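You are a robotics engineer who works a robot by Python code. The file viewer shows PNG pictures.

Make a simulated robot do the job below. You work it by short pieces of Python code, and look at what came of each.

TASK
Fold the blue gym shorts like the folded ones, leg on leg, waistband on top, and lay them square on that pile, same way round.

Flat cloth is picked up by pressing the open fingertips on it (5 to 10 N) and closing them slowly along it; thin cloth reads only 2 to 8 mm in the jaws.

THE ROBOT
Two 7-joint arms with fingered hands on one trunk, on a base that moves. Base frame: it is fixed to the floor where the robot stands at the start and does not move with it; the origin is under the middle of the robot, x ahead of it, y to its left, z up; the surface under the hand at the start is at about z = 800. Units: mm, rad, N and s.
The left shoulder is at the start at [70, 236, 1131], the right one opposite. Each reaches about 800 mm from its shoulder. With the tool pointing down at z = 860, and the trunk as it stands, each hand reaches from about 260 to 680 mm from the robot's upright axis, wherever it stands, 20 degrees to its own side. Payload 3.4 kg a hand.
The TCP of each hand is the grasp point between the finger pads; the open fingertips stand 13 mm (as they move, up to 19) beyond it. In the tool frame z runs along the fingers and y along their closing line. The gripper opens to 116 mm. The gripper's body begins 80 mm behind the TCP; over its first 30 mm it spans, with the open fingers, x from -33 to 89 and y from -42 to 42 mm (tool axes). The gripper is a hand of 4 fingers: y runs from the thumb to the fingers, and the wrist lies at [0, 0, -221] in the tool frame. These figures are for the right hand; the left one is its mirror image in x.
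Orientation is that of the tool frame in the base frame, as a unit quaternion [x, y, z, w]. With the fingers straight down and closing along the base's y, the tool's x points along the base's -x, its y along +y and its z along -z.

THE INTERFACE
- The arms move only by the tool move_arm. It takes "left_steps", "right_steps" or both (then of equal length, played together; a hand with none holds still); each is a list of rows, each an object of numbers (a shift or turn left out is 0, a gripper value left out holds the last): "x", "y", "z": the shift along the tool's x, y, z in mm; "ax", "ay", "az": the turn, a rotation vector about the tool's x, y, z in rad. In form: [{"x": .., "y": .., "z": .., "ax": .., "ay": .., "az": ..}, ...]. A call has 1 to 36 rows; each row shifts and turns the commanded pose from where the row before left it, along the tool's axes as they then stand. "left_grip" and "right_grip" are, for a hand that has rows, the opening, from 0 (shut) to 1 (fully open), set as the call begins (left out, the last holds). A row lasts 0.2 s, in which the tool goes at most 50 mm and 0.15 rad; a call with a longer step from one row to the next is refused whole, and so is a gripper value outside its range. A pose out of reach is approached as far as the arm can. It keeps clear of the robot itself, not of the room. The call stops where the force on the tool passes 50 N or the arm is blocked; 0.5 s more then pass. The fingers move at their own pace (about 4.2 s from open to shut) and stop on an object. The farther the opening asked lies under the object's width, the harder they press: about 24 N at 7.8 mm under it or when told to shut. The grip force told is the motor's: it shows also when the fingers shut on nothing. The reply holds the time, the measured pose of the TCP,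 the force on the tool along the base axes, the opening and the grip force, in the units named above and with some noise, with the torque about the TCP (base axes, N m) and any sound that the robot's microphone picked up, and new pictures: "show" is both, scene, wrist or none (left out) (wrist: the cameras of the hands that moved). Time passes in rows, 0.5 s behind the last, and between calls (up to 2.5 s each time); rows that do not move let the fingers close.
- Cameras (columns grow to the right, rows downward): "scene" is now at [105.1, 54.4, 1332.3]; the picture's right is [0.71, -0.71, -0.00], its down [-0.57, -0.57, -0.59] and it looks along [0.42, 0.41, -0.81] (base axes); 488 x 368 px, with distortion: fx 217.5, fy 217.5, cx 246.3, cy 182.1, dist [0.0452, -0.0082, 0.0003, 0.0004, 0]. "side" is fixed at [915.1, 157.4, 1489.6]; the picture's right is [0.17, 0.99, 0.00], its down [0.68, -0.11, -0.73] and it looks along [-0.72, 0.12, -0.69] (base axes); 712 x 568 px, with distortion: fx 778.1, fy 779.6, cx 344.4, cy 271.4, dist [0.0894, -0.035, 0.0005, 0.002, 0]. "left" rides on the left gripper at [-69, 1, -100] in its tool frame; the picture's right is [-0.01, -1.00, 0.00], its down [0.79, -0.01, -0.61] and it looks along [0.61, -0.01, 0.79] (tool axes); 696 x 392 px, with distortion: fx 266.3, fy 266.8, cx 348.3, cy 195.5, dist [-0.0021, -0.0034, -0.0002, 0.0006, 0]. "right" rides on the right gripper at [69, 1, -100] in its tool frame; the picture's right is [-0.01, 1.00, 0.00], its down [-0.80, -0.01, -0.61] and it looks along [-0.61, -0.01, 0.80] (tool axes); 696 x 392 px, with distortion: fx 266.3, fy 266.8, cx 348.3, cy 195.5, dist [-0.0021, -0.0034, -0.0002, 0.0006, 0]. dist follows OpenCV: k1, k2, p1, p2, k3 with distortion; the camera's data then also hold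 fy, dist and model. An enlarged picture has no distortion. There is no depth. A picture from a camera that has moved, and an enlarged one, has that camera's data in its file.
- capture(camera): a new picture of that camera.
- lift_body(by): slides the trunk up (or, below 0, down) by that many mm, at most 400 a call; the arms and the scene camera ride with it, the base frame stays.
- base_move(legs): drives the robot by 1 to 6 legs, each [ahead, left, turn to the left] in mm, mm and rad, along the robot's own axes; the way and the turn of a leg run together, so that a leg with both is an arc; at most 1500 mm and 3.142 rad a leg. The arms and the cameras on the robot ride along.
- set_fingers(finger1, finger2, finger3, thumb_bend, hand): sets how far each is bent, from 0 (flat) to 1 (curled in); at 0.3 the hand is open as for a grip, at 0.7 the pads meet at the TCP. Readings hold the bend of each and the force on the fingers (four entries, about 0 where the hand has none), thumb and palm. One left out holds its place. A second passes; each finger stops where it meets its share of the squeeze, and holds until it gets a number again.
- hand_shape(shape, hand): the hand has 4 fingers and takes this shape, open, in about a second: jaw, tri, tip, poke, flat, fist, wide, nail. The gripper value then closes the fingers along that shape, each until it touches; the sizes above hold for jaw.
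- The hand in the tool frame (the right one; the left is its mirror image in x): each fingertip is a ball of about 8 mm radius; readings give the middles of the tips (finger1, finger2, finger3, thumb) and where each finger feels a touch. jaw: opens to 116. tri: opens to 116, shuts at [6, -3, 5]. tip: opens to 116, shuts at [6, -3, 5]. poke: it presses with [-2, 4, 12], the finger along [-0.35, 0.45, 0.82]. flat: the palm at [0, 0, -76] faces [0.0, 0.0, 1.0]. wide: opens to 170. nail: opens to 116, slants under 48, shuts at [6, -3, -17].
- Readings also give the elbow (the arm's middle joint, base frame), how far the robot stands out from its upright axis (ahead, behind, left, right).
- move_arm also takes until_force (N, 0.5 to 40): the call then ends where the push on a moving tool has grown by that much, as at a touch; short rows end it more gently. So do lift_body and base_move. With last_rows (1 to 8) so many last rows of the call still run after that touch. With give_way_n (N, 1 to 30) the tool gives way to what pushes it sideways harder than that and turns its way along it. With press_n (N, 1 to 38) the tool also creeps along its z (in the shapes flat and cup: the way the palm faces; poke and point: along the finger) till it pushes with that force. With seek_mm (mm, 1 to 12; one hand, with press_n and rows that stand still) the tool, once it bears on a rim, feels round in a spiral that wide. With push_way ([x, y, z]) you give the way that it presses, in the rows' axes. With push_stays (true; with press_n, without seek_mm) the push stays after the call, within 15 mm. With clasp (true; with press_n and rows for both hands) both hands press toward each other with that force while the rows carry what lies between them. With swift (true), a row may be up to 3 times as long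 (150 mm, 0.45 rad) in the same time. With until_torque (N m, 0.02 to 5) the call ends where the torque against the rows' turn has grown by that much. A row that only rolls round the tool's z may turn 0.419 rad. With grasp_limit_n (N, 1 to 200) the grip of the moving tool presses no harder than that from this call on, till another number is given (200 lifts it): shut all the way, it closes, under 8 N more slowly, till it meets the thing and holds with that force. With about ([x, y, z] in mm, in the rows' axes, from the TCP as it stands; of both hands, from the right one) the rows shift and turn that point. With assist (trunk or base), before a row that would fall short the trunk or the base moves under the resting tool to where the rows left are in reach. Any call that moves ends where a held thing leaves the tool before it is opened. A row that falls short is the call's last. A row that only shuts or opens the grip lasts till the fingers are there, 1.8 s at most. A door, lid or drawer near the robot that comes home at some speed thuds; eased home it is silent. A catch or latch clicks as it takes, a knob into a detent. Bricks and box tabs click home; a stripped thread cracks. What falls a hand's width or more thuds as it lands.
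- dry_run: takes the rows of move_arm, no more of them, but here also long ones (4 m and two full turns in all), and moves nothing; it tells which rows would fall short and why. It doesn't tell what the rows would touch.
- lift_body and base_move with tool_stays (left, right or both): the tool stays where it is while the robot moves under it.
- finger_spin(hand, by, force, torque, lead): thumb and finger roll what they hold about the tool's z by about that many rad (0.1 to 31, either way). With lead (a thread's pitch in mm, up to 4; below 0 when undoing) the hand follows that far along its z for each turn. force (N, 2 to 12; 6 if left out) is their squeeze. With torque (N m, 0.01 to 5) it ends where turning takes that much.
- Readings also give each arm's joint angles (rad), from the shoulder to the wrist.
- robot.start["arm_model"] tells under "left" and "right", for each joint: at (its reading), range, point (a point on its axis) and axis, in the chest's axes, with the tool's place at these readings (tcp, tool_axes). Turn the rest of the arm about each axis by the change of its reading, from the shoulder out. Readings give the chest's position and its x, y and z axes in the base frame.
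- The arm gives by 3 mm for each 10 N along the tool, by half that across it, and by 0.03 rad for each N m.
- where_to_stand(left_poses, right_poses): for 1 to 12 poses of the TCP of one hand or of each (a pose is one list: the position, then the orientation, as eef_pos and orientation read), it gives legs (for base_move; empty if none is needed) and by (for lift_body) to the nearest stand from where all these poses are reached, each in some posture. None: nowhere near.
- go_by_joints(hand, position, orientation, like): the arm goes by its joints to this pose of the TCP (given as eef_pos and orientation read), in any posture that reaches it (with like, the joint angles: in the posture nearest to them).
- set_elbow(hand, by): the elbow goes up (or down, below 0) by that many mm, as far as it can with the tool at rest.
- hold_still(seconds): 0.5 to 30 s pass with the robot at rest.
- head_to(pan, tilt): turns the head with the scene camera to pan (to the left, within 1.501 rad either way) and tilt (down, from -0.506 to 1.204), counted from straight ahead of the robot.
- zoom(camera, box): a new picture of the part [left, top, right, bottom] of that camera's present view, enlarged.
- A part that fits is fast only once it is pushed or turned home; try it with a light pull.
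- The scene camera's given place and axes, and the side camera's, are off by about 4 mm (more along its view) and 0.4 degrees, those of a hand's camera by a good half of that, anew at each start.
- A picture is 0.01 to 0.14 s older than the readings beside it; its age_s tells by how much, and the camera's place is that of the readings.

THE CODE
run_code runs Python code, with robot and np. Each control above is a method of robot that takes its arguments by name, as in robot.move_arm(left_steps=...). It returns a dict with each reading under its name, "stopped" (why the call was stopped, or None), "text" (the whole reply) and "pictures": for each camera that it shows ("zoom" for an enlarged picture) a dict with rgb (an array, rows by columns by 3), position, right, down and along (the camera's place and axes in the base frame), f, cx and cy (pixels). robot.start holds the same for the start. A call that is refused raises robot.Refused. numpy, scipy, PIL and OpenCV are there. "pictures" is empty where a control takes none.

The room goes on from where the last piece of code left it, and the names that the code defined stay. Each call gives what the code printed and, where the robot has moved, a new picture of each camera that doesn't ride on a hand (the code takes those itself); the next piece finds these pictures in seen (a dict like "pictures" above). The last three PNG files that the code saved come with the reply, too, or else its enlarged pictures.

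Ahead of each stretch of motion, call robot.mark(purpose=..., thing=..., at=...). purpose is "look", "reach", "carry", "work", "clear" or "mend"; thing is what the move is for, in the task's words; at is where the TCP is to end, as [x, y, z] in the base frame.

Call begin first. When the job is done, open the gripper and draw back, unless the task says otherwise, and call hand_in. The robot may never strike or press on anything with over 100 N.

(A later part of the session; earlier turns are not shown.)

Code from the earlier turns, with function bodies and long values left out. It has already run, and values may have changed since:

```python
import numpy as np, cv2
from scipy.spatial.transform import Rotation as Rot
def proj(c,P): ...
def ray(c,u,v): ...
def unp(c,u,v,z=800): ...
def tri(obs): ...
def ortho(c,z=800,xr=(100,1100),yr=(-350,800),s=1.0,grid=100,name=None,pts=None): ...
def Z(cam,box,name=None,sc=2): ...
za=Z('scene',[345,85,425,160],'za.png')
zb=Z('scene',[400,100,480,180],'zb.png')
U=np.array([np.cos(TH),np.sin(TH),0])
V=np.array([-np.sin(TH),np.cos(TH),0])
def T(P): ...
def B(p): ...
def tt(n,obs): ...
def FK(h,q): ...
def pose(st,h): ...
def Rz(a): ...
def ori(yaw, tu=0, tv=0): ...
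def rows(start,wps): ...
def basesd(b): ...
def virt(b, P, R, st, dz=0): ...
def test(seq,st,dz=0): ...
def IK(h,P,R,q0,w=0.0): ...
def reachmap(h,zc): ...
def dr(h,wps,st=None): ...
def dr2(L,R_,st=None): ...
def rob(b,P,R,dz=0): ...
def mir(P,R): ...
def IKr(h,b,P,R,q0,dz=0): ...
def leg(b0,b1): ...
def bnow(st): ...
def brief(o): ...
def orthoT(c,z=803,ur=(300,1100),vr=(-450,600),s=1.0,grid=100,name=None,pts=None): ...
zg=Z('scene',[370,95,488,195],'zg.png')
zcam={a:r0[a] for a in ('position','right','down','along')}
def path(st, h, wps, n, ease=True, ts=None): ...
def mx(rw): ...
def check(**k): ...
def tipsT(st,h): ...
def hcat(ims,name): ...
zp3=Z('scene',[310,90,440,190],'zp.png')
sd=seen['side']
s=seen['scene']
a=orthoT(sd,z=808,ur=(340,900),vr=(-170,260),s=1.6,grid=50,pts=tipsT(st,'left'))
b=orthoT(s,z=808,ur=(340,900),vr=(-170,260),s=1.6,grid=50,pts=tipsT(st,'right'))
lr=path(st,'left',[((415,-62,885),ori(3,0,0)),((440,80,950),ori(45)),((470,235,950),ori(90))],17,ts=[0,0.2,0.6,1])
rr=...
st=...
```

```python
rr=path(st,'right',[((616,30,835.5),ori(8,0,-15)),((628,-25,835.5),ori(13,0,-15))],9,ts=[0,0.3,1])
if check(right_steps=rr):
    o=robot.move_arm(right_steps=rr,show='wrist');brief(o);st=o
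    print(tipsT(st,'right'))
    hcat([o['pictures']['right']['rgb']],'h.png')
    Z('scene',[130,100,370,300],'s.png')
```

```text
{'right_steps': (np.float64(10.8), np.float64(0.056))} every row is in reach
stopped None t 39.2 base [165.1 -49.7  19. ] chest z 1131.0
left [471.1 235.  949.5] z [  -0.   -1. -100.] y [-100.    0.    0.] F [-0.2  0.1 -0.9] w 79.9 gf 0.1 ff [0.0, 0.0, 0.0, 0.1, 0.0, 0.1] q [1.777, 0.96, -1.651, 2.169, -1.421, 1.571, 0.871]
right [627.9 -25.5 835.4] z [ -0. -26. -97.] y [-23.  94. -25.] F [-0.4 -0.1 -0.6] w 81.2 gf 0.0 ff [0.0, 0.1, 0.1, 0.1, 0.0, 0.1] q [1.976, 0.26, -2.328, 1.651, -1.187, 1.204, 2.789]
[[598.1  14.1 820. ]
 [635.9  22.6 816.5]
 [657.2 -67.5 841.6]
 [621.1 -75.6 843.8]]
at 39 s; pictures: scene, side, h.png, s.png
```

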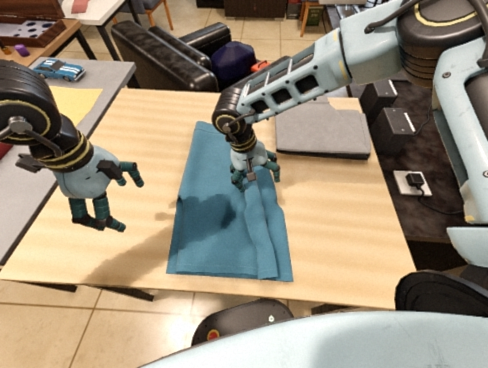

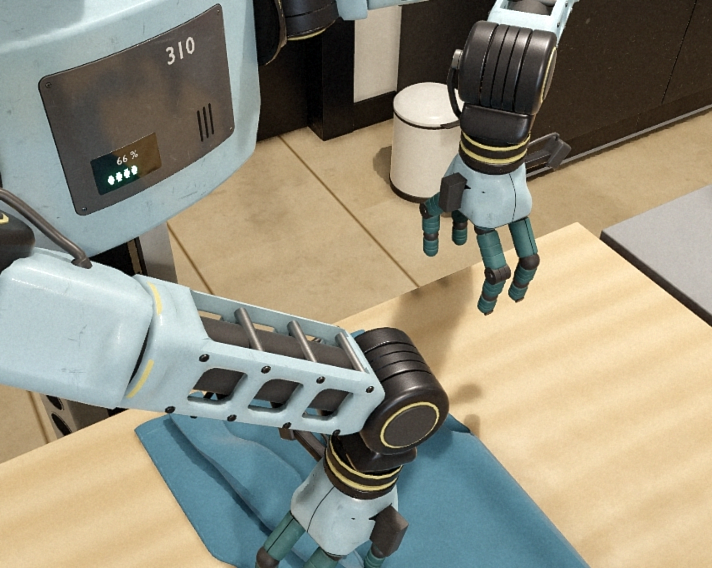

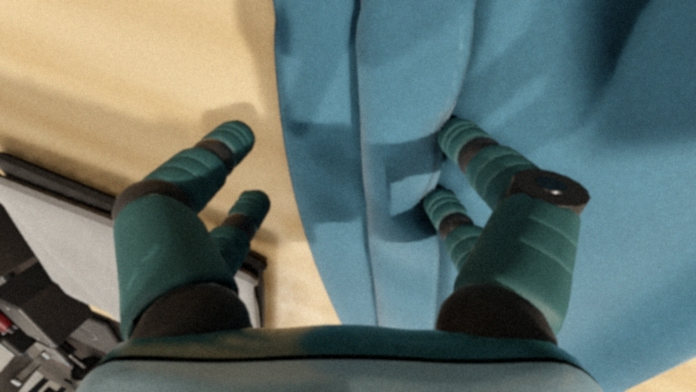

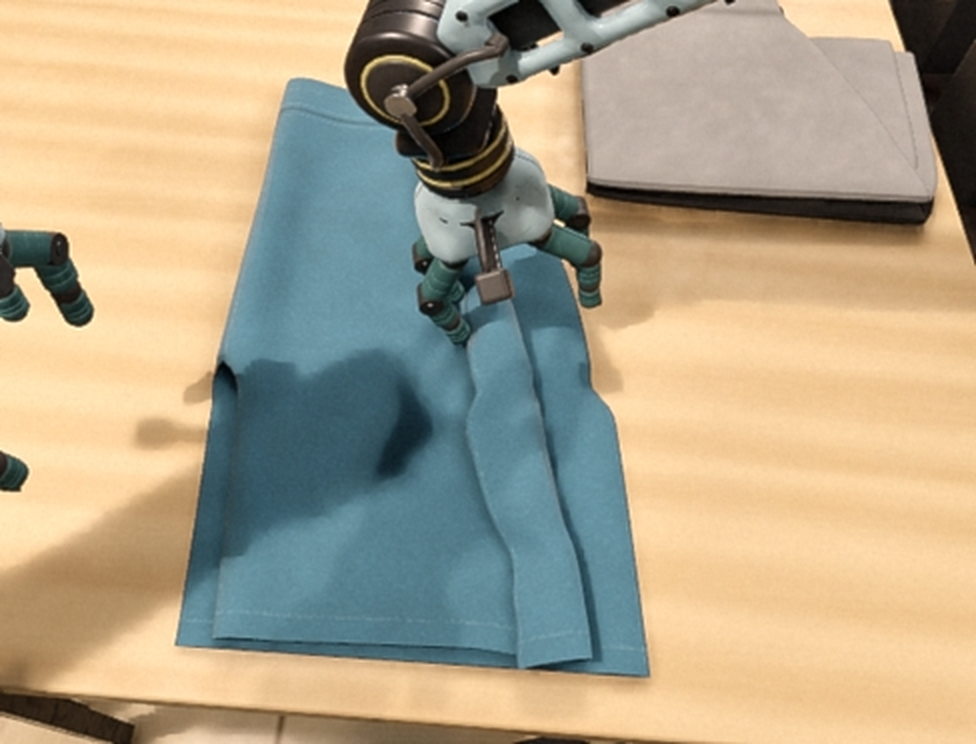

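```python
rr=path(st,'right',[((632,-70,835),ori(11,0,-15)),((634,-112,835),ori(9,0,-15))],10,ts=[0,0.5,1])
if check(right_steps=rr):
    o=robot.move_arm(right_steps=rr,show='wrist');brief(o);st=o
    print(tipsT(st,'right'))
    hcat([o['pictures']['right']['rgb'],robot.capture(camera='left')['pictures']['left']['rgb']],'h.png')
    Z('scene',[130,100,370,300],'s.png')
```

```text
{'right_steps': (np.float64(10.8), np.float64(0.009))} every row is in reach
stopped None t 41.6 base [165.1 -49.7  19. ] chest z 1131.3
left [471.3 234.3 949.5] z [   0.   -1. -100.] y [-100.    0.   -0.] F [-0.5 -0.1 -0.9] w 79.9 gf 0.1 ff [0.0, 0.1, 0.0, 0.1, 0.0, 0.0] q [1.777, 0.96, -1.653, 2.168, -1.422, 1.571, 0.871]
right [ 634.2 -112.2  834.7] z [ -0. -25. -97.] y [-16.  96. -25.] F [-0.2  0.1 -0.1] w 81.2 gf 0.0 ff [0.0, 0.0, 0.0, 0.0, 0.1, 0.0] q [1.937, 0.635, -2.264, 1.874, -1.442, 1.3, 2.852]
[[ 607.6  -70.5  819. ]
 [ 645.9  -64.7  816.3]
 [ 660.3 -156.2  841.2]
 [ 623.7 -161.7  842.7]]
at 42 s; pictures: scene, side, h.png, s.png
```

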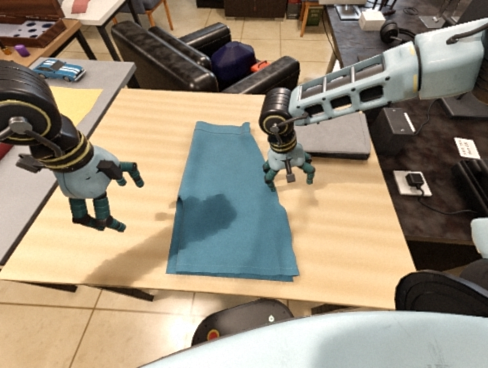

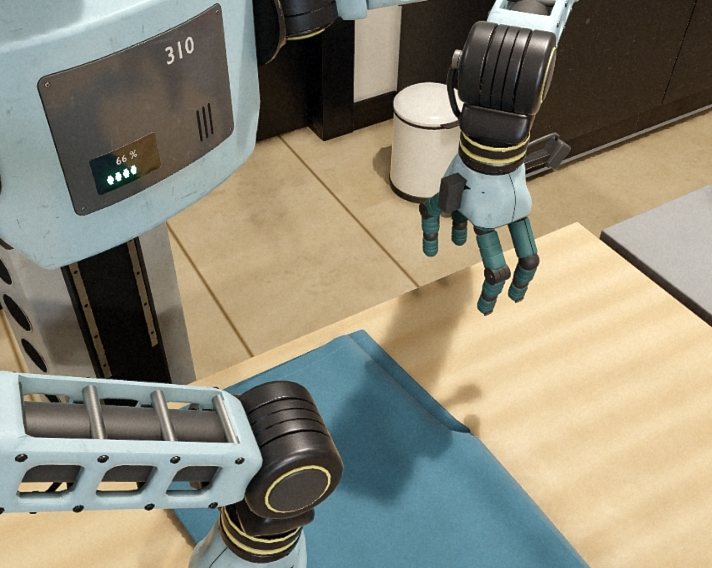

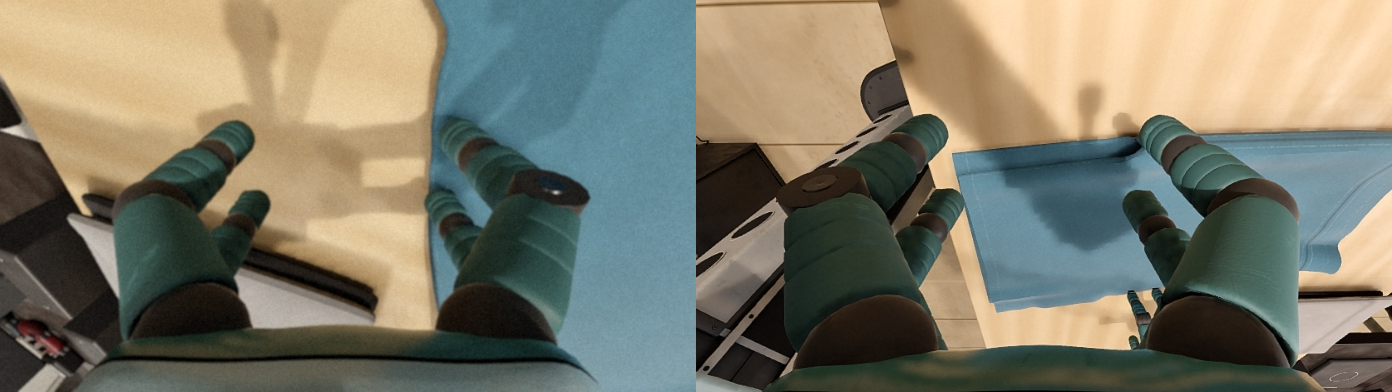

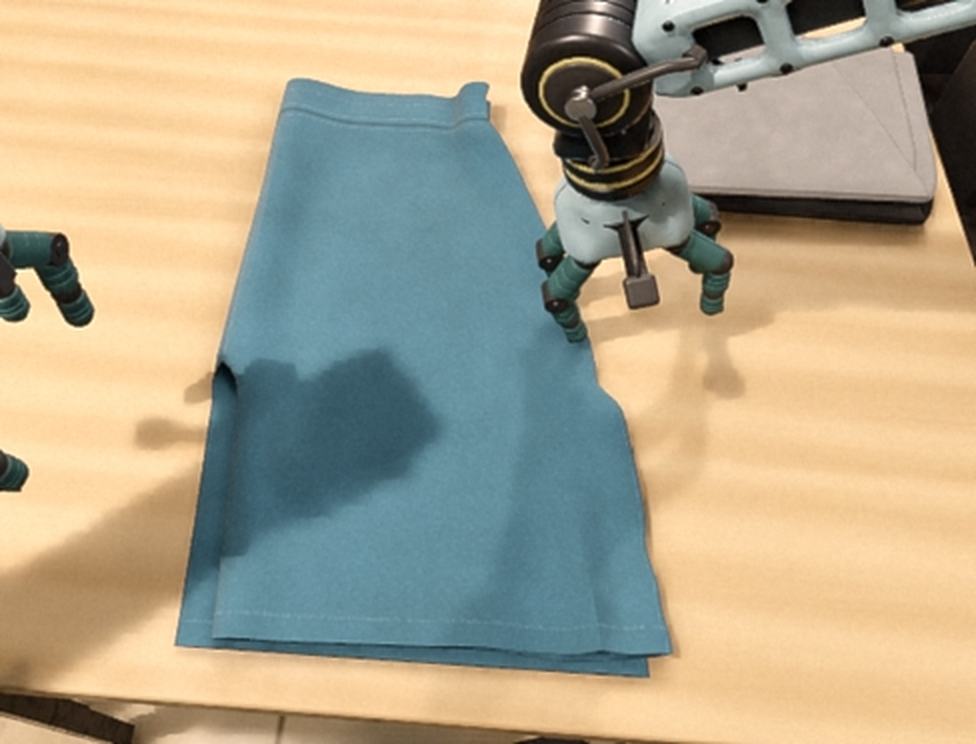

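```python
s5=seen['scene'];zs=Z('scene',[130,100,370,300])
Z('scene',[205,108,275,160],'z1.png')
a=orthoT(zs,z=807,ur=(340,900),vr=(-170,260),s=1.6,grid=50)
b=orthoT(seen['side'],z=807,ur=(340,900),vr=(-170,260),s=1.6,grid=50)
hcat([a,b],'o1.png')
Z('left',[560,200,696,300],'z2.png')
```

```text
at 42 s; pictures: z1.png, o1.png, z2.png
```

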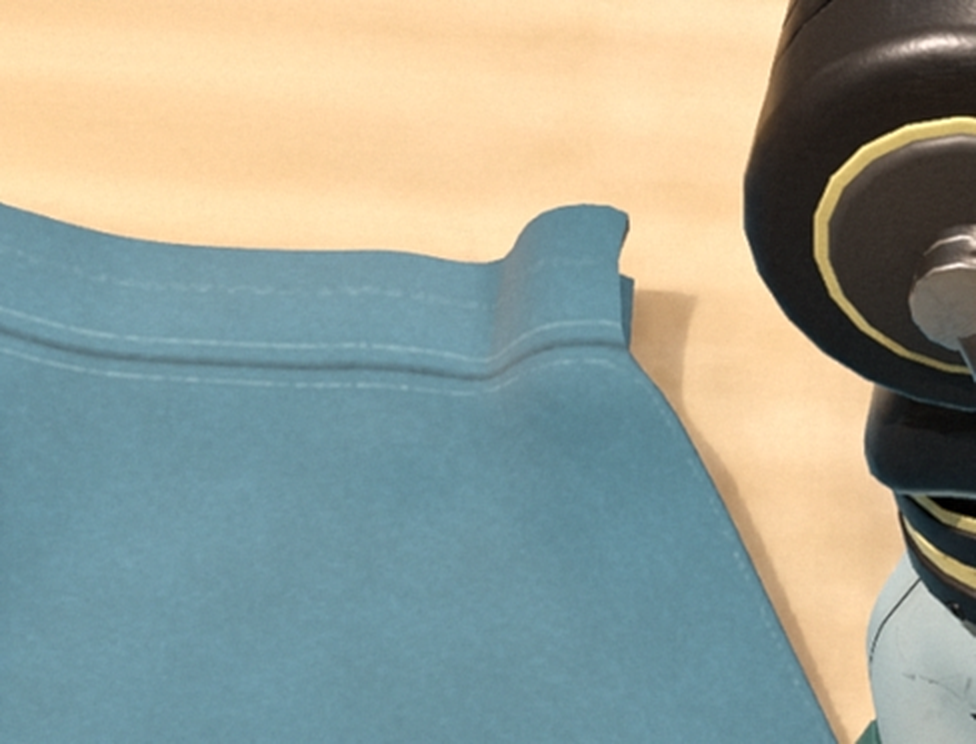

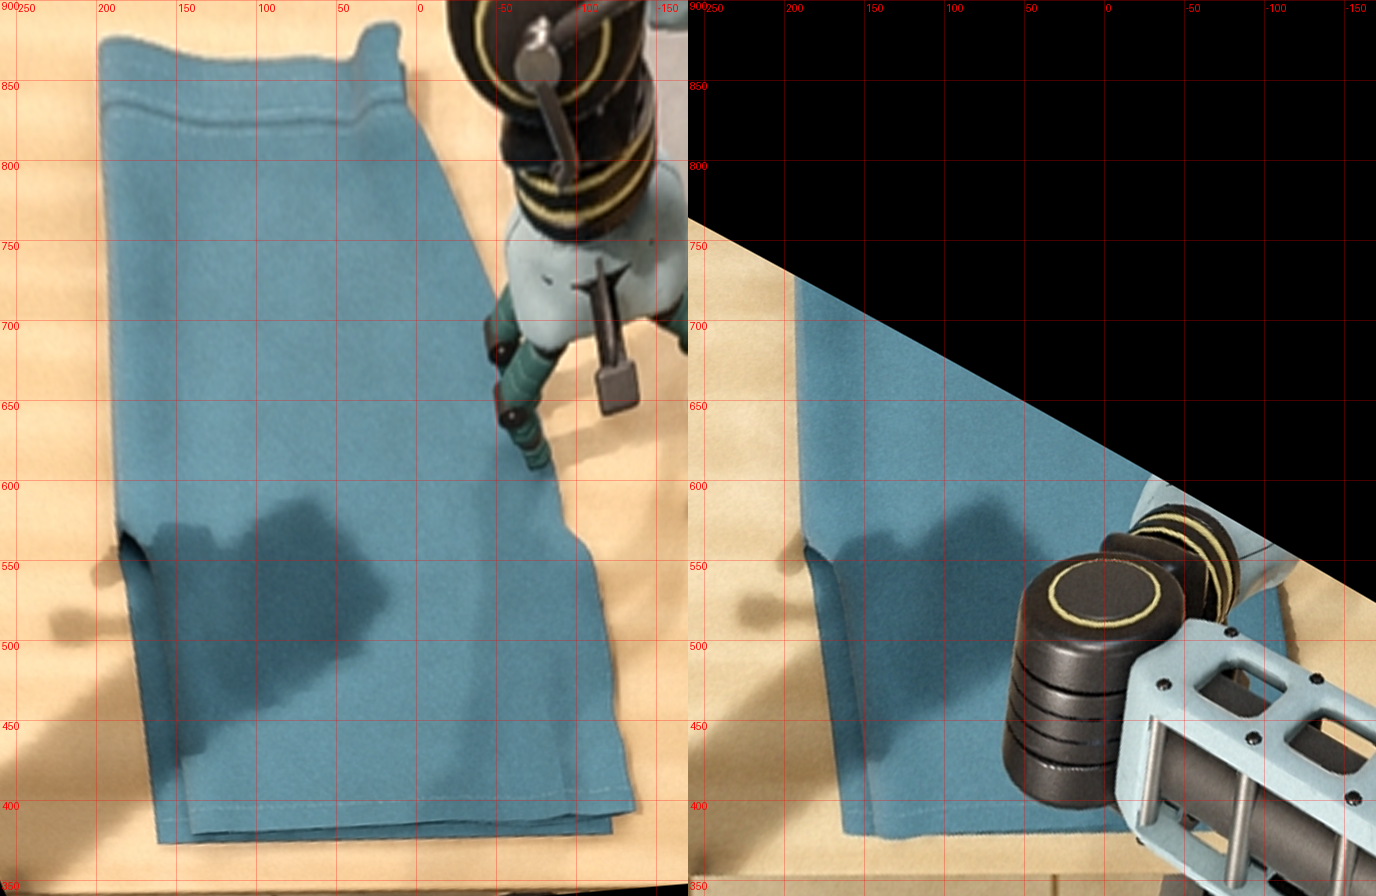

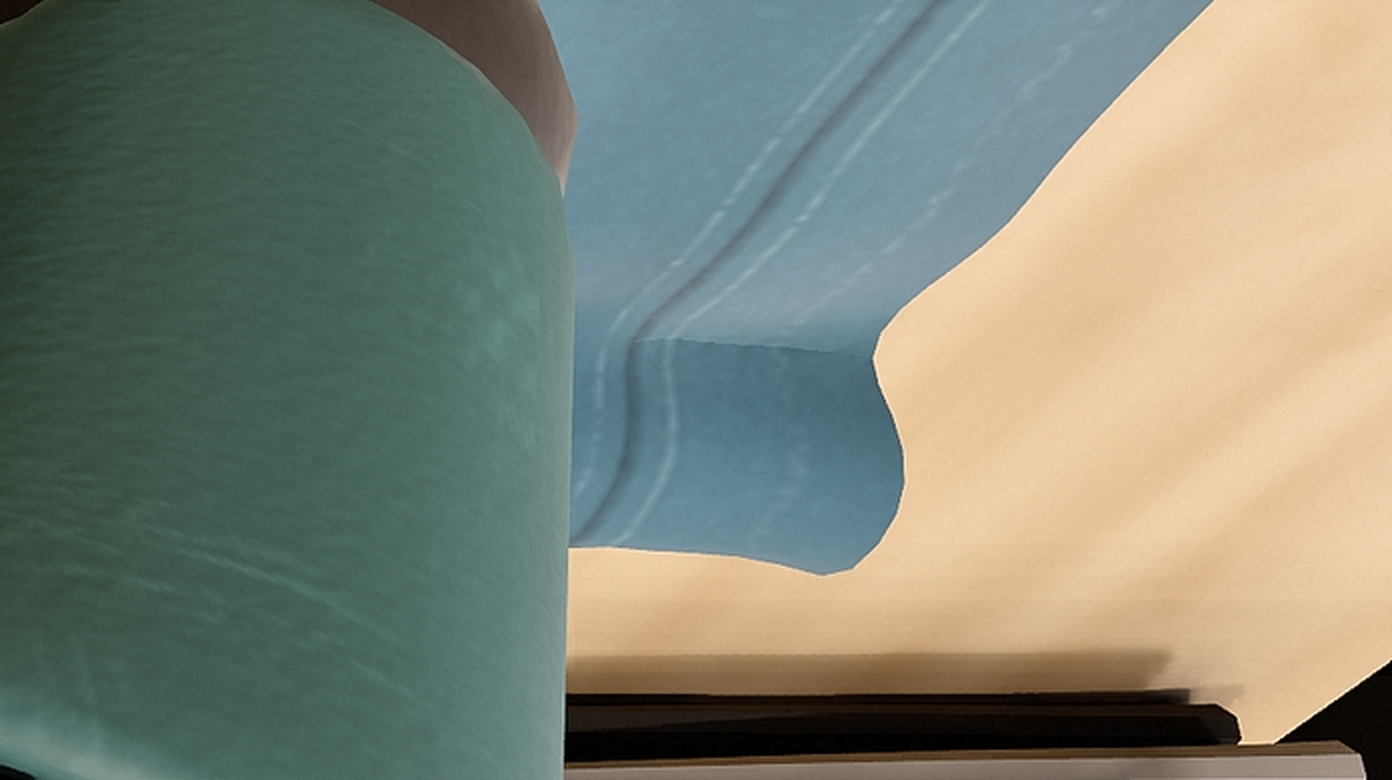

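```python
tt('grey near left',[(za,207,535,2),(zg,254,546,2),(zp3,123,508,2)])
tt('grey far left',[(za,281,106,2),(zg,139,110,2),(zp3,102,95,2)])
tt('waist far right',[(zb,310,62,2),(zp3,520,137,2)])
tt('hem1 far right',[(zb,610,248,2),(zp3,779,273,2)])
tt('hem2 far right',[(zb,667,290,2),(zp3,827,302,2)])
tt('near right',[(zb,632,612,2),(zp3,874,620,2)])
tt('table far right',[(zb,623,155,2),(zp3,760,170,2)])
a=orthoT(zp3,z=832,ur=(700,1060),vr=(-420,-30),s=2,grid=50)
b=orthoT(zcam,z=832,ur=(700,1060),vr=(-420,-30),s=2,grid=50)
hcat([a,b],'o1.png')
```

```text
grey near left [753.6 -81.8 832.3] [0.2 1.  1.2]
grey far left [1010.2  -69.3  834.2] [1.3 0.7 0.8]
waist far right [1005.7 -257.1  842.1] [0.8 0.8]
hem1 far right [ 938.  -358.   838.3] [0.7 0.7]
hem2 far right [ 929.5 -378.7  833.2] [0.6 0.6]
near right [ 746.3 -351.8  839.5] [0.4 0.4]
table far right [1045.4 -385.9  812.6] [0.6 0.6]
at 42 s; pictures: o1.png
```

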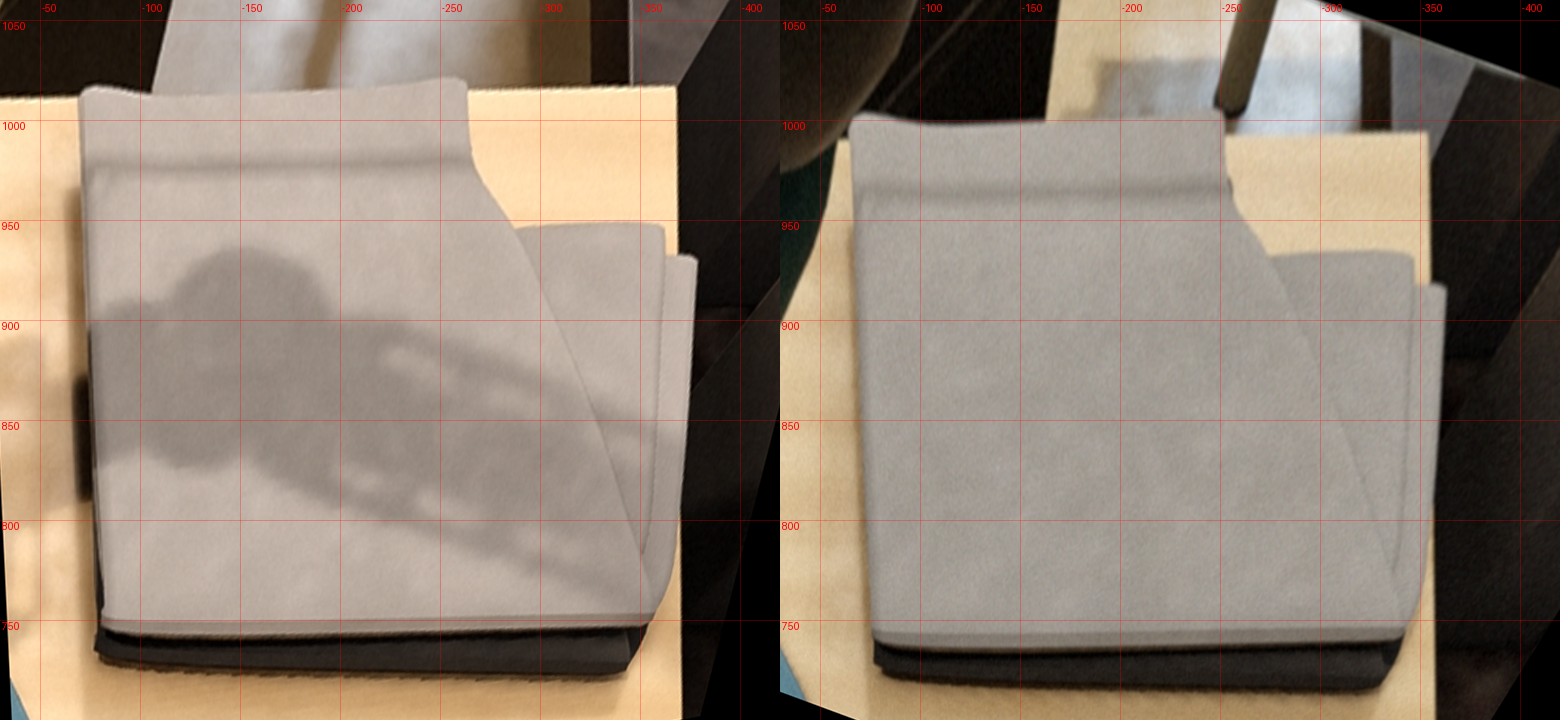

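```python
lr=path(st,'left',[((570,155,880),ori(91.5)),((592.5,137,830),ori(91.5))],14,ts=[0,0.7,1])
rr=path(st,'right',[((628,-108,868),ori(22,0,-11)),((603,-55,868),ori(78,0,-2)),((597.5,-39,830),ori(91.5))],14,ts=[0,0.2,0.72,1])
if check(left_steps=lr,right_steps=rr):
    robot.mark(purpose='reach',thing='blue gym shorts, cross fold line',at=[float(x) for x in B([597,-39,818])])
    o=robot.move_arm(left_steps=lr,right_steps=rr,show='wrist');brief(o);st=o
    a=orthoT(o['pictures']['left'],z=808,ur=(480,720),vr=(20,240),s=3,grid=20,pts=tipsT(st,'left'))
    b=orthoT(o['pictures']['right'],z=808,ur=(480,720),vr=(-140,80),s=3,grid=20,pts=tipsT(st,'right'))
    hcat([a,b],'o1.png')
```

```text
{'left_steps': (np.float64(18.0), np.float64(0.004)), 'right_steps': (np.float64(12.3), np.float64(0.169))} every row is in reach
Traceback (most recent call last):
  File "code33", line 6, in <module>
    o=robot.move_arm(left_steps=lr,right_steps=rr,show='wrist');brief(o);st=o
Refused: row 5 steps farther than a row can; nothing moved
at 42 s; pictures: scene, side
```

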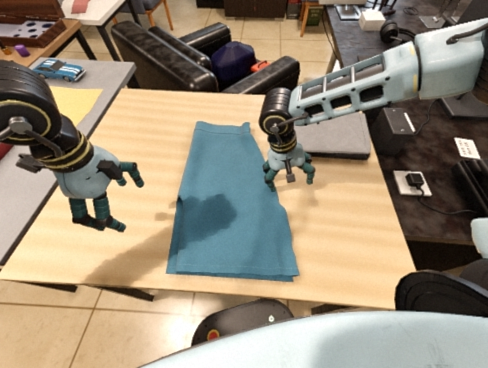

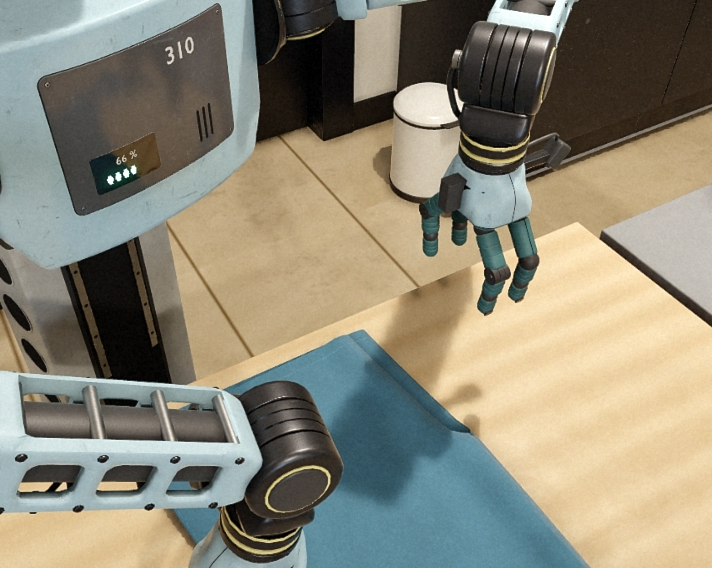

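```python
lr=path(st,'left',[((570,155,880),ori(91.5)),((592.5,137,830),ori(91.5))],17,ts=[0,0.7,1])
rr=path(st,'right',[((628,-108,868),ori(22,0,-11)),((603,-55,868),ori(78,0,-2)),((597.5,-39,830),ori(91.5))],17,ts=[0,0.2,0.72,1])
if check(left_steps=lr,right_steps=rr):
    robot.mark(purpose='reach',thing='blue gym shorts, cross fold line',at=[float(x) for x in B([597,-39,818])])
    o=robot.move_arm(left_steps=lr,right_steps=rr,show='wrist');brief(o);st=o
    a=orthoT(o['pictures']['left'],z=808,ur=(480,720),vr=(20,240),s=3,grid=20,pts=tipsT(st,'left'))
    b=orthoT(o['pictures']['right'],z=808,ur=(480,720),vr=(-140,80),s=3,grid=20,pts=tipsT(st,'right'))
    hcat([a,b],'o1.png')
```

```text
{'left_steps': (np.float64(14.8), np.float64(0.003)), 'right_steps': (np.float64(10.2), np.float64(0.14))} every row is in reach
stopped None t 46.3 base [165.1 -49.7  19. ] chest z 1132.1
left [592.7 137.9 830.3] z [   0.    1. -100.] y [-100.   -2.   -0.] F [-0.   0.2 -0.3] w 79.9 gf 0.1 ff [0.0, 0.1, 0.1, 0.0, 0.0, 0.1] q [1.541, 0.36, -1.775, 1.574, -1.607, 1.36, 0.915]
right [597.3 -38.8 830.1] z [   0.   -0. -100.] y [-100.   -2.   -0.] F [ 0.2 -0.2  0.3] w 81.2 gf 0.2 ff [0.0, 0.1, 0.0, 0.1, 0.0, 0.0] q [1.843, 0.648, -2.126, 1.974, -1.52, 1.136, 1.566]
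at 46 s; pictures: scene, side, o1.png
```

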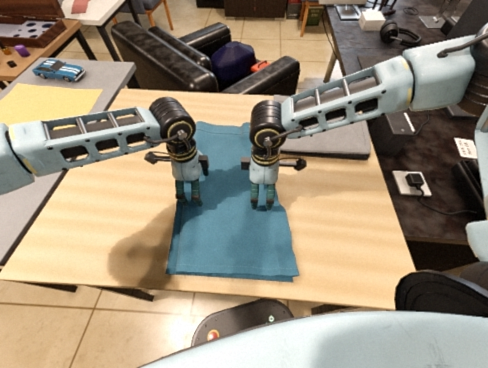

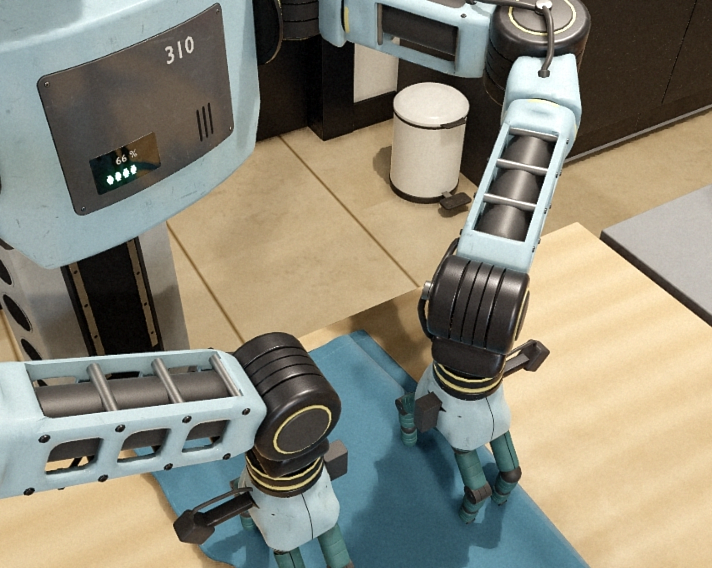

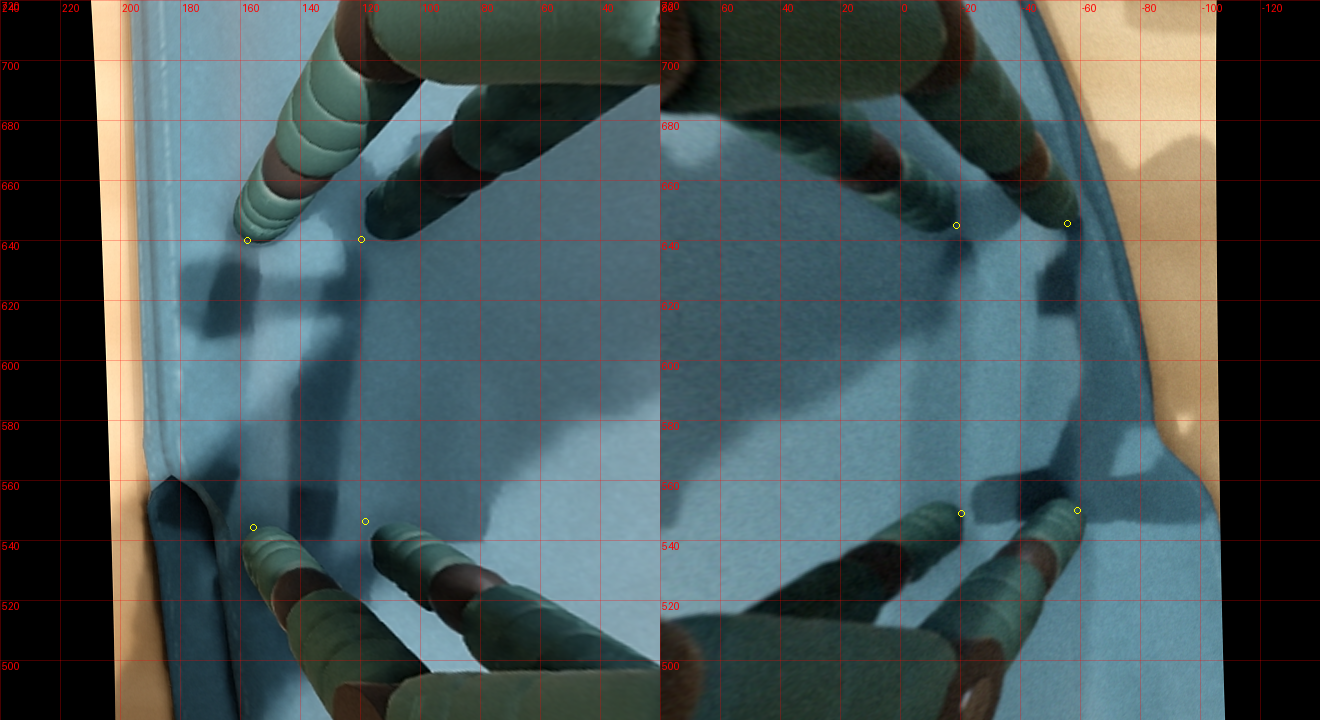

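```python
robot.mark(purpose='work',thing='blue gym shorts, pinch the cross fold',at=[float(x) for x in B([597,-39,818])])
z0=[dict(x=0)]*8
o=robot.move_arm(left_steps=z0,right_steps=z0,press_n=8.5);brief(o);st=o
if min(o['left_force'][2],o['right_force'][2])>5:
    z0=[dict(x=0)]*17
    o=robot.move_arm(left_steps=z0,right_steps=z0,left_grip=0,right_grip=0,press_n=8.5,show='wrist');brief(o);st=o
    print(o['left_fingertips'],o['right_fingertips'])
    hcat([o['pictures']['left']['rgb'],o['pictures']['right']['rgb']],'h.png')
    zl=Z('left',[248,30,448,200],None);zr=Z('right',[248,30,448,200],None)
    hcat([zl['rgb'],zr['rgb']],'h2.png')
    Z('scene',[130,100,370,300],'s.png')
```

```text
stopped None t 48.6 base [165.1 -49.7  19. ] chest z 1132.1
left [592.8 138.4 816.4] z [   0.    1. -100.] y [-100.   -2.   -0.] F [-0.   0.8  8.2] w 79.0 gf 0.0 ff [0.1, 0.0, 0.0, 0.0, 0.1, 0.1] q [1.515, 0.353, -1.787, 1.553, -1.628, 1.335, 0.908]
right [597.8 -38.7 816.8] z [   0.   -0. -100.] y [-100.   -3.   -0.] F [ 0.9 -0.3  7.5] w 80.5 gf 0.0 ff [0.0, 0.0, 0.1, 0.1, 0.0, 0.0] q [1.812, 0.637, -2.138, 1.953, -1.545, 1.112, 1.56]
stopped None t 55.5 base [165.1 -49.7  19. ] chest z 1132.1
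left [592.9 138.1 816.1] z [   1.    0. -100.] y [-100.   -2.   -1.] F [ 1.5 -0.5  8.3] w 18.0 gf 24.1 ff [0.1, 0.0, 0.0, 0.1, 0.0, 0.0] q [1.515, 0.354, -1.787, 1.559, -1.634, 1.333, 0.911]
right [598.3 -38.6 816.1] z [   1.   -0. -100.] y [-100.   -3.   -1.] F [1.  0.3 7.8] w 13.0 gf 24.2 ff [0.0, 0.0, 0.1, 0.0, 0.0, 0.1] q [1.808, 0.635, -2.136, 1.951, -1.55, 1.114, 1.56]
[[-19.3, 10.6, 0.7], [18.6, 14.9, 3.0], [18.9, -7.1, 1.5], [-18.2, -10.7, 1.8]] [[19.2, 17.1, 2.1], [-18.6, 15.2, 1.2], [-19.2, -5.7, 0.1], [18.2, -3.3, 1.7]]
at 56 s; pictures: scene, side, h.png, h2.png, s.png
```

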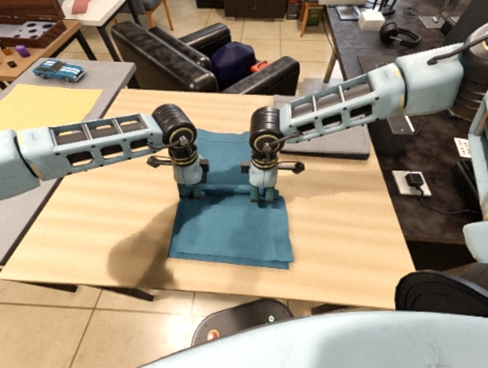

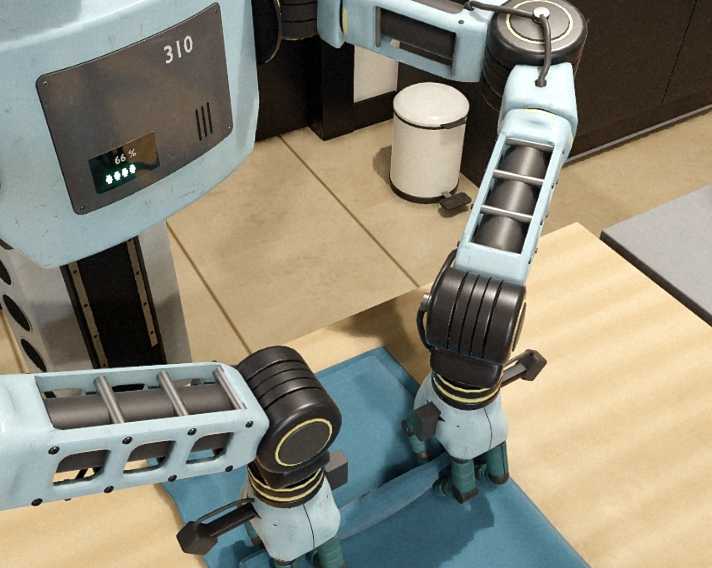

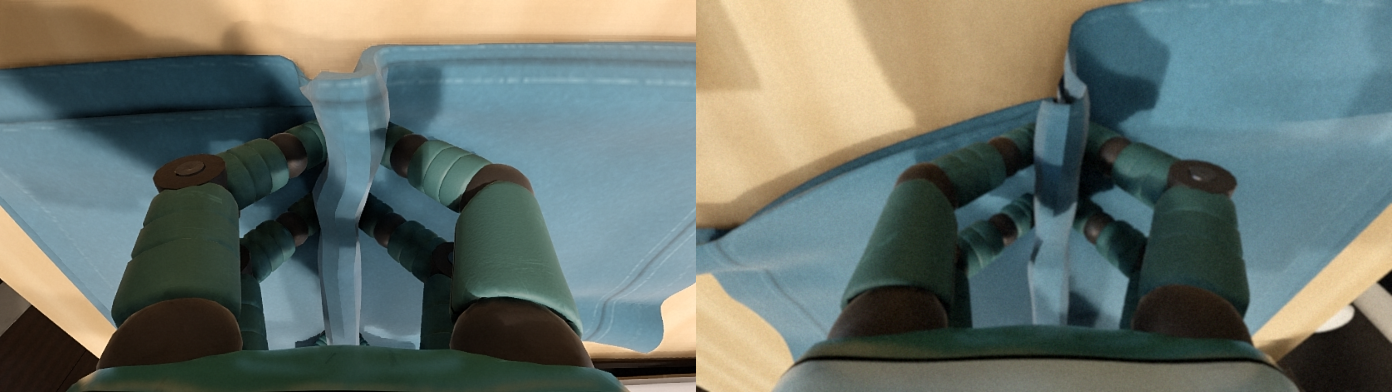

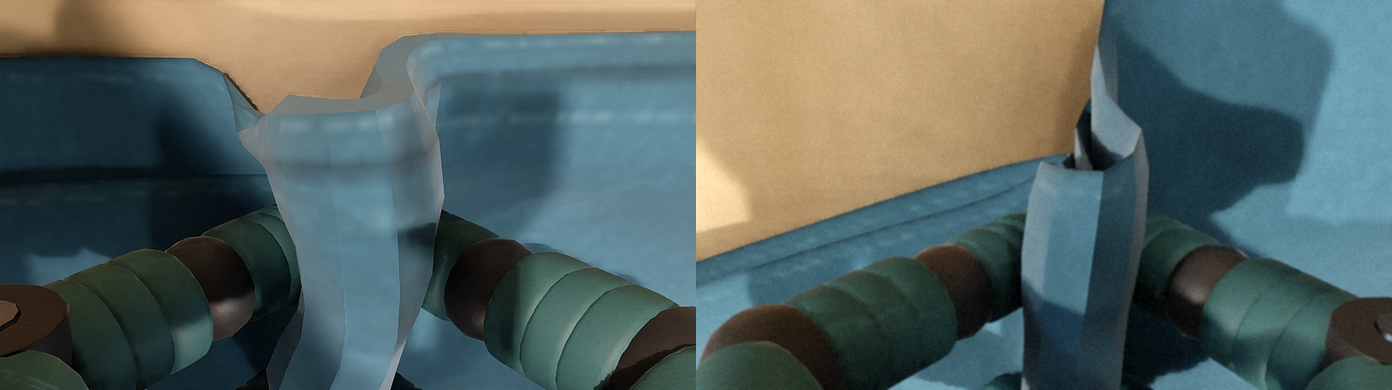

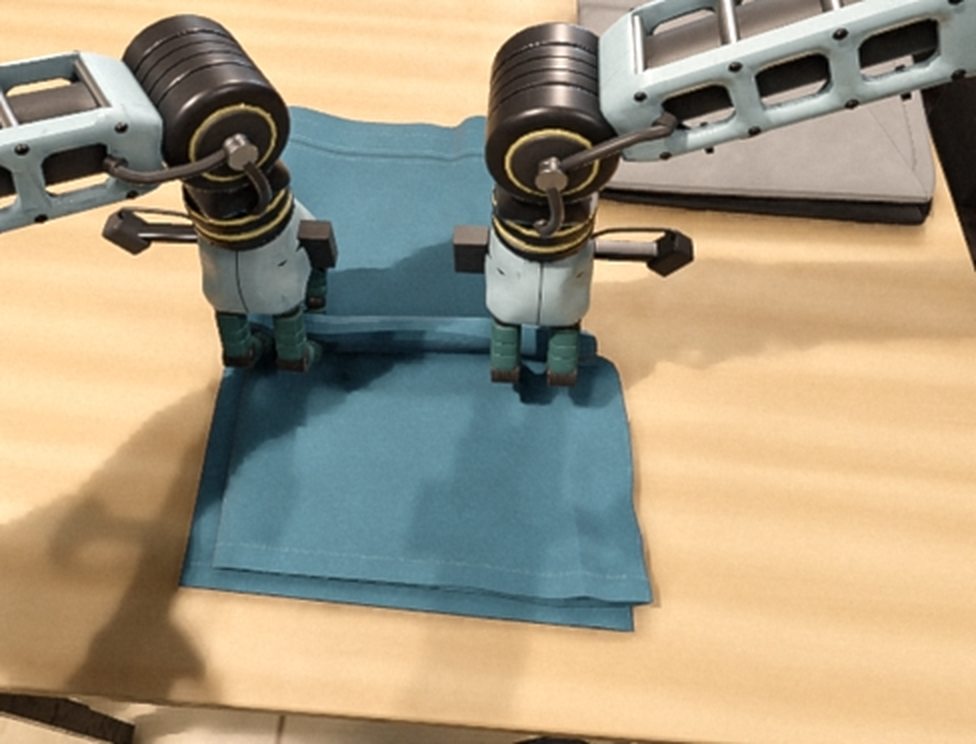

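```python
robot.mark(purpose='work',thing='blue gym shorts, fold waistband onto legs by lifting the cross fold',at=[float(x) for x in B([598,-39,1100])])
lr=path(st,'left',[((593,138,900),ori(91.5))],7)
rr=path(st,'right',[((598,-39,900),ori(91.5))],7)
if check(left_steps=lr,right_steps=rr):
    o=robot.move_arm(left_steps=lr,right_steps=rr,show='wrist');brief(o);st=o
    hcat([o['pictures']['left']['rgb'],o['pictures']['right']['rgb']],'h.png')
    Z('scene',[130,100,370,300],'s.png')
```

```text
{'left_steps': (np.float64(14.9), np.float64(0.001)), 'right_steps': (np.float64(14.9), np.float64(0.001))} every row is in reach
stopped None t 57.5 base [165.1 -49.7  19. ] chest z 1132.1
left [593.2 138.3 895.5] z [  -1.    0. -100.] y [-100.   -2.    1.] F [ 0.4 -0.6 -1.4] w 17.2 gf 24.2 ff [0.1, 0.0, 0.1, 0.0, 0.1, 0.1] q [1.635, 0.38, -1.689, 1.602, -1.515, 1.48, 0.909]
right [598.  -39.  897.2] z [   0.   -0. -100.] y [-100.   -2.   -0.] F [-0.4  0.  -1.2] w 10.9 gf 24.2 ff [0.0, 0.1, 0.0, 0.1, 0.0, 0.1] q [1.95, 0.703, -2.023, 2.012, -1.395, 1.276, 1.529]
at 58 s; pictures: scene, side, h.png, s.png
```

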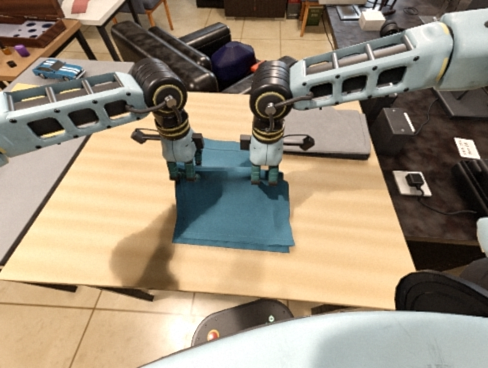

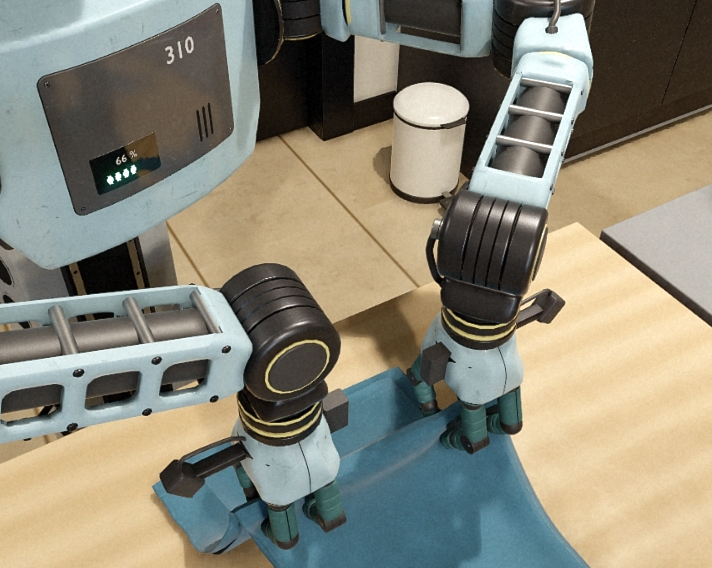

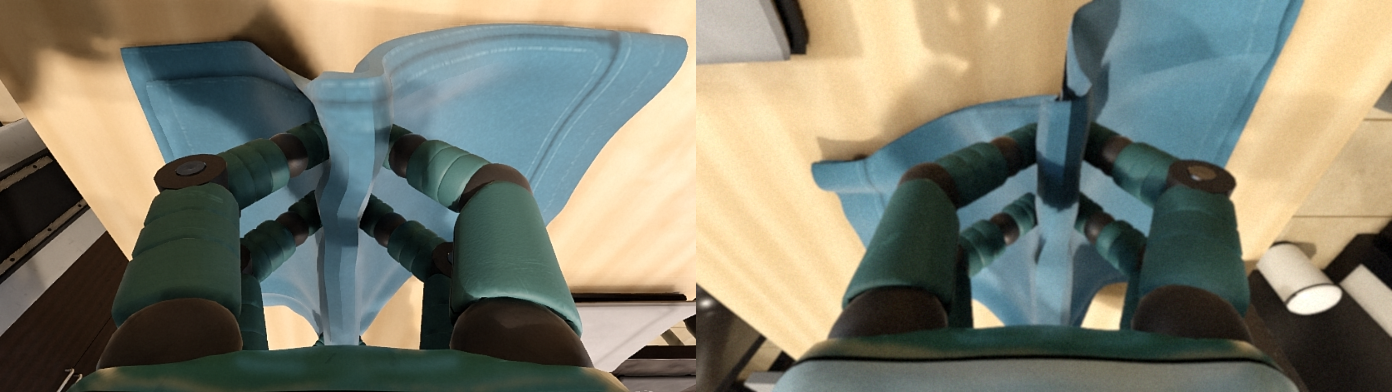

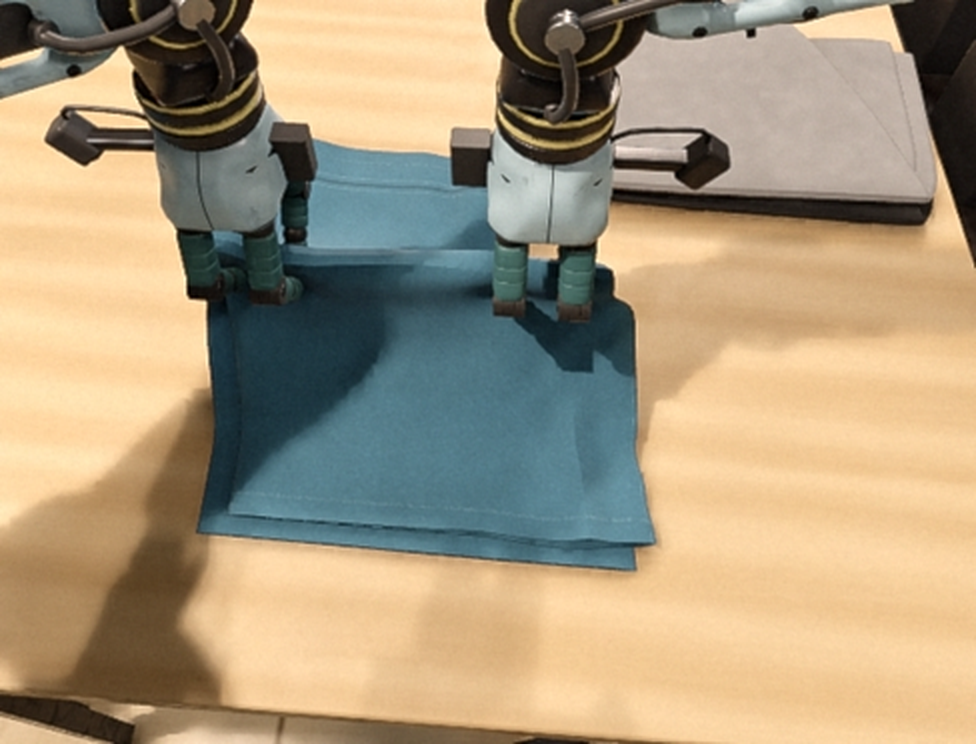

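```python
def pair(u,z,tilt,v=-132,yaw=91.7):
    d=177.3;a=np.radians(yaw-90)
    R=Rot.from_rotvec(-np.radians(tilt)*(np.cos(a)*V-np.sin(a)*U))*ori(yaw)
    return ((u,v,z),R),((u+d*np.sin(a),v-d*np.cos(a),z),R)
b0=bnow(st)
for C in [(305,-45,-3),(320,-45,-4),(290,-45,-3)]:
    seq=[(b0,(593,138,1105),ori(91.5),(598,-39,1105),ori(91.5))]
    for u,z,t in [(990,1105,45),(995,1060,45),(880,960,45),(772,872,45),(720,900,45)]:
        l_,r_=pair(u,z,t);seq.append((C,l_[0],l_[1],r_[0],r_[1]))
    print(C,basesd(C),[x for x in test(seq,st)['text'].split('\n') if 'fingertips' not in x])
```

```text
(305, -45, -3) [ 34.  252.8] ['right hand would fall short: row 6 (row 6: joint 4 at its end (1 is at the shoulder); short by 13.0 mm and 0.0 rad; the last pose is in reach with the trunk moved by 50.0 mm; with assist the robot looks for a place from which the rows are in reach)']
(320, -45, -4) [ 33.2 252.7] ['right hand would fall short: row 6 (row 6: joint 4 at its end (1 is at the shoulder); short by 23.0 mm and 0.0 rad; the last pose is in reach with the trunk moved by 50.0 mm; with assist the robot looks for a place from which the rows are in reach)']
(290, -45, -3) [ 33.2 253.6] ['every row is in reach']
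at 58 s; pictures: scene, side
```

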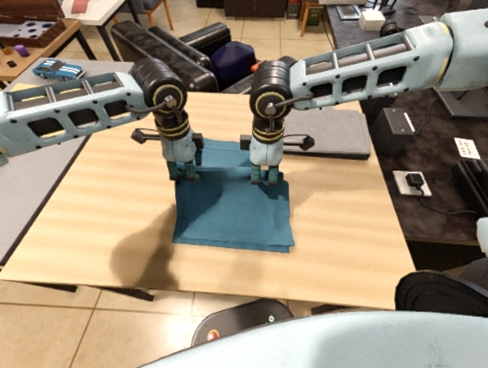

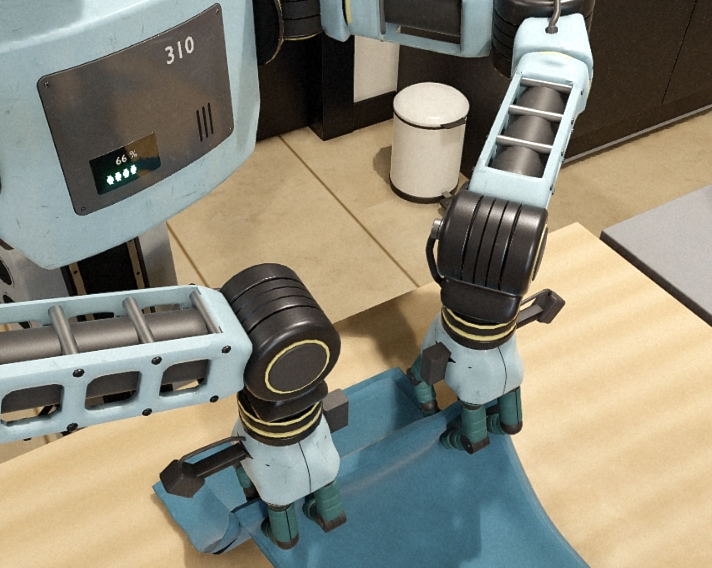

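```python
lr=path(st,'left',[((593,138,1105),ori(91.5))],13)
rr=path(st,'right',[((598,-39,1105),ori(91.5))],13)
if check(left_steps=lr,right_steps=rr):
    o=robot.move_arm(left_steps=lr,right_steps=rr,show='wrist');brief(o);st=o
    hcat([o['pictures']['left']['rgb'],o['pictures']['right']['rgb']],'h.png')
    zh1=Z('scene',[100,50,380,280],'s.png')
```

```text
{'left_steps': (np.float64(20.1), np.float64(0.001)), 'right_steps': (np.float64(20.0), np.float64(0.0))} every row is in reach
stopped None t 60.9 base [165.1 -49.7  19. ] chest z 1130.4
left [ 592.8  139.4 1104.8] z [   0.   -1. -100.] y [-100.   -3.   -0.] F [-0.4 -0.1 -2.3] w 17.0 gf 24.2 ff [0.1, 0.0, 0.1, 0.0, 0.1, 0.0] q [2.004, 0.314, -1.529, 1.379, -1.19, 1.805, 0.815]
right [ 598.4  -39.1 1104.3] z [  -1.   -0. -100.] y [-100.   -2.    1.] F [-0.2  0.2 -1.6] w 10.8 gf 24.0 ff [0.0, 0.0, 0.0, 0.0, 0.1, 0.1] q [2.267, 0.668, -1.782, 1.775, -0.995, 1.695, 1.395]
at 61 s; pictures: scene, side, h.png, s.png
```

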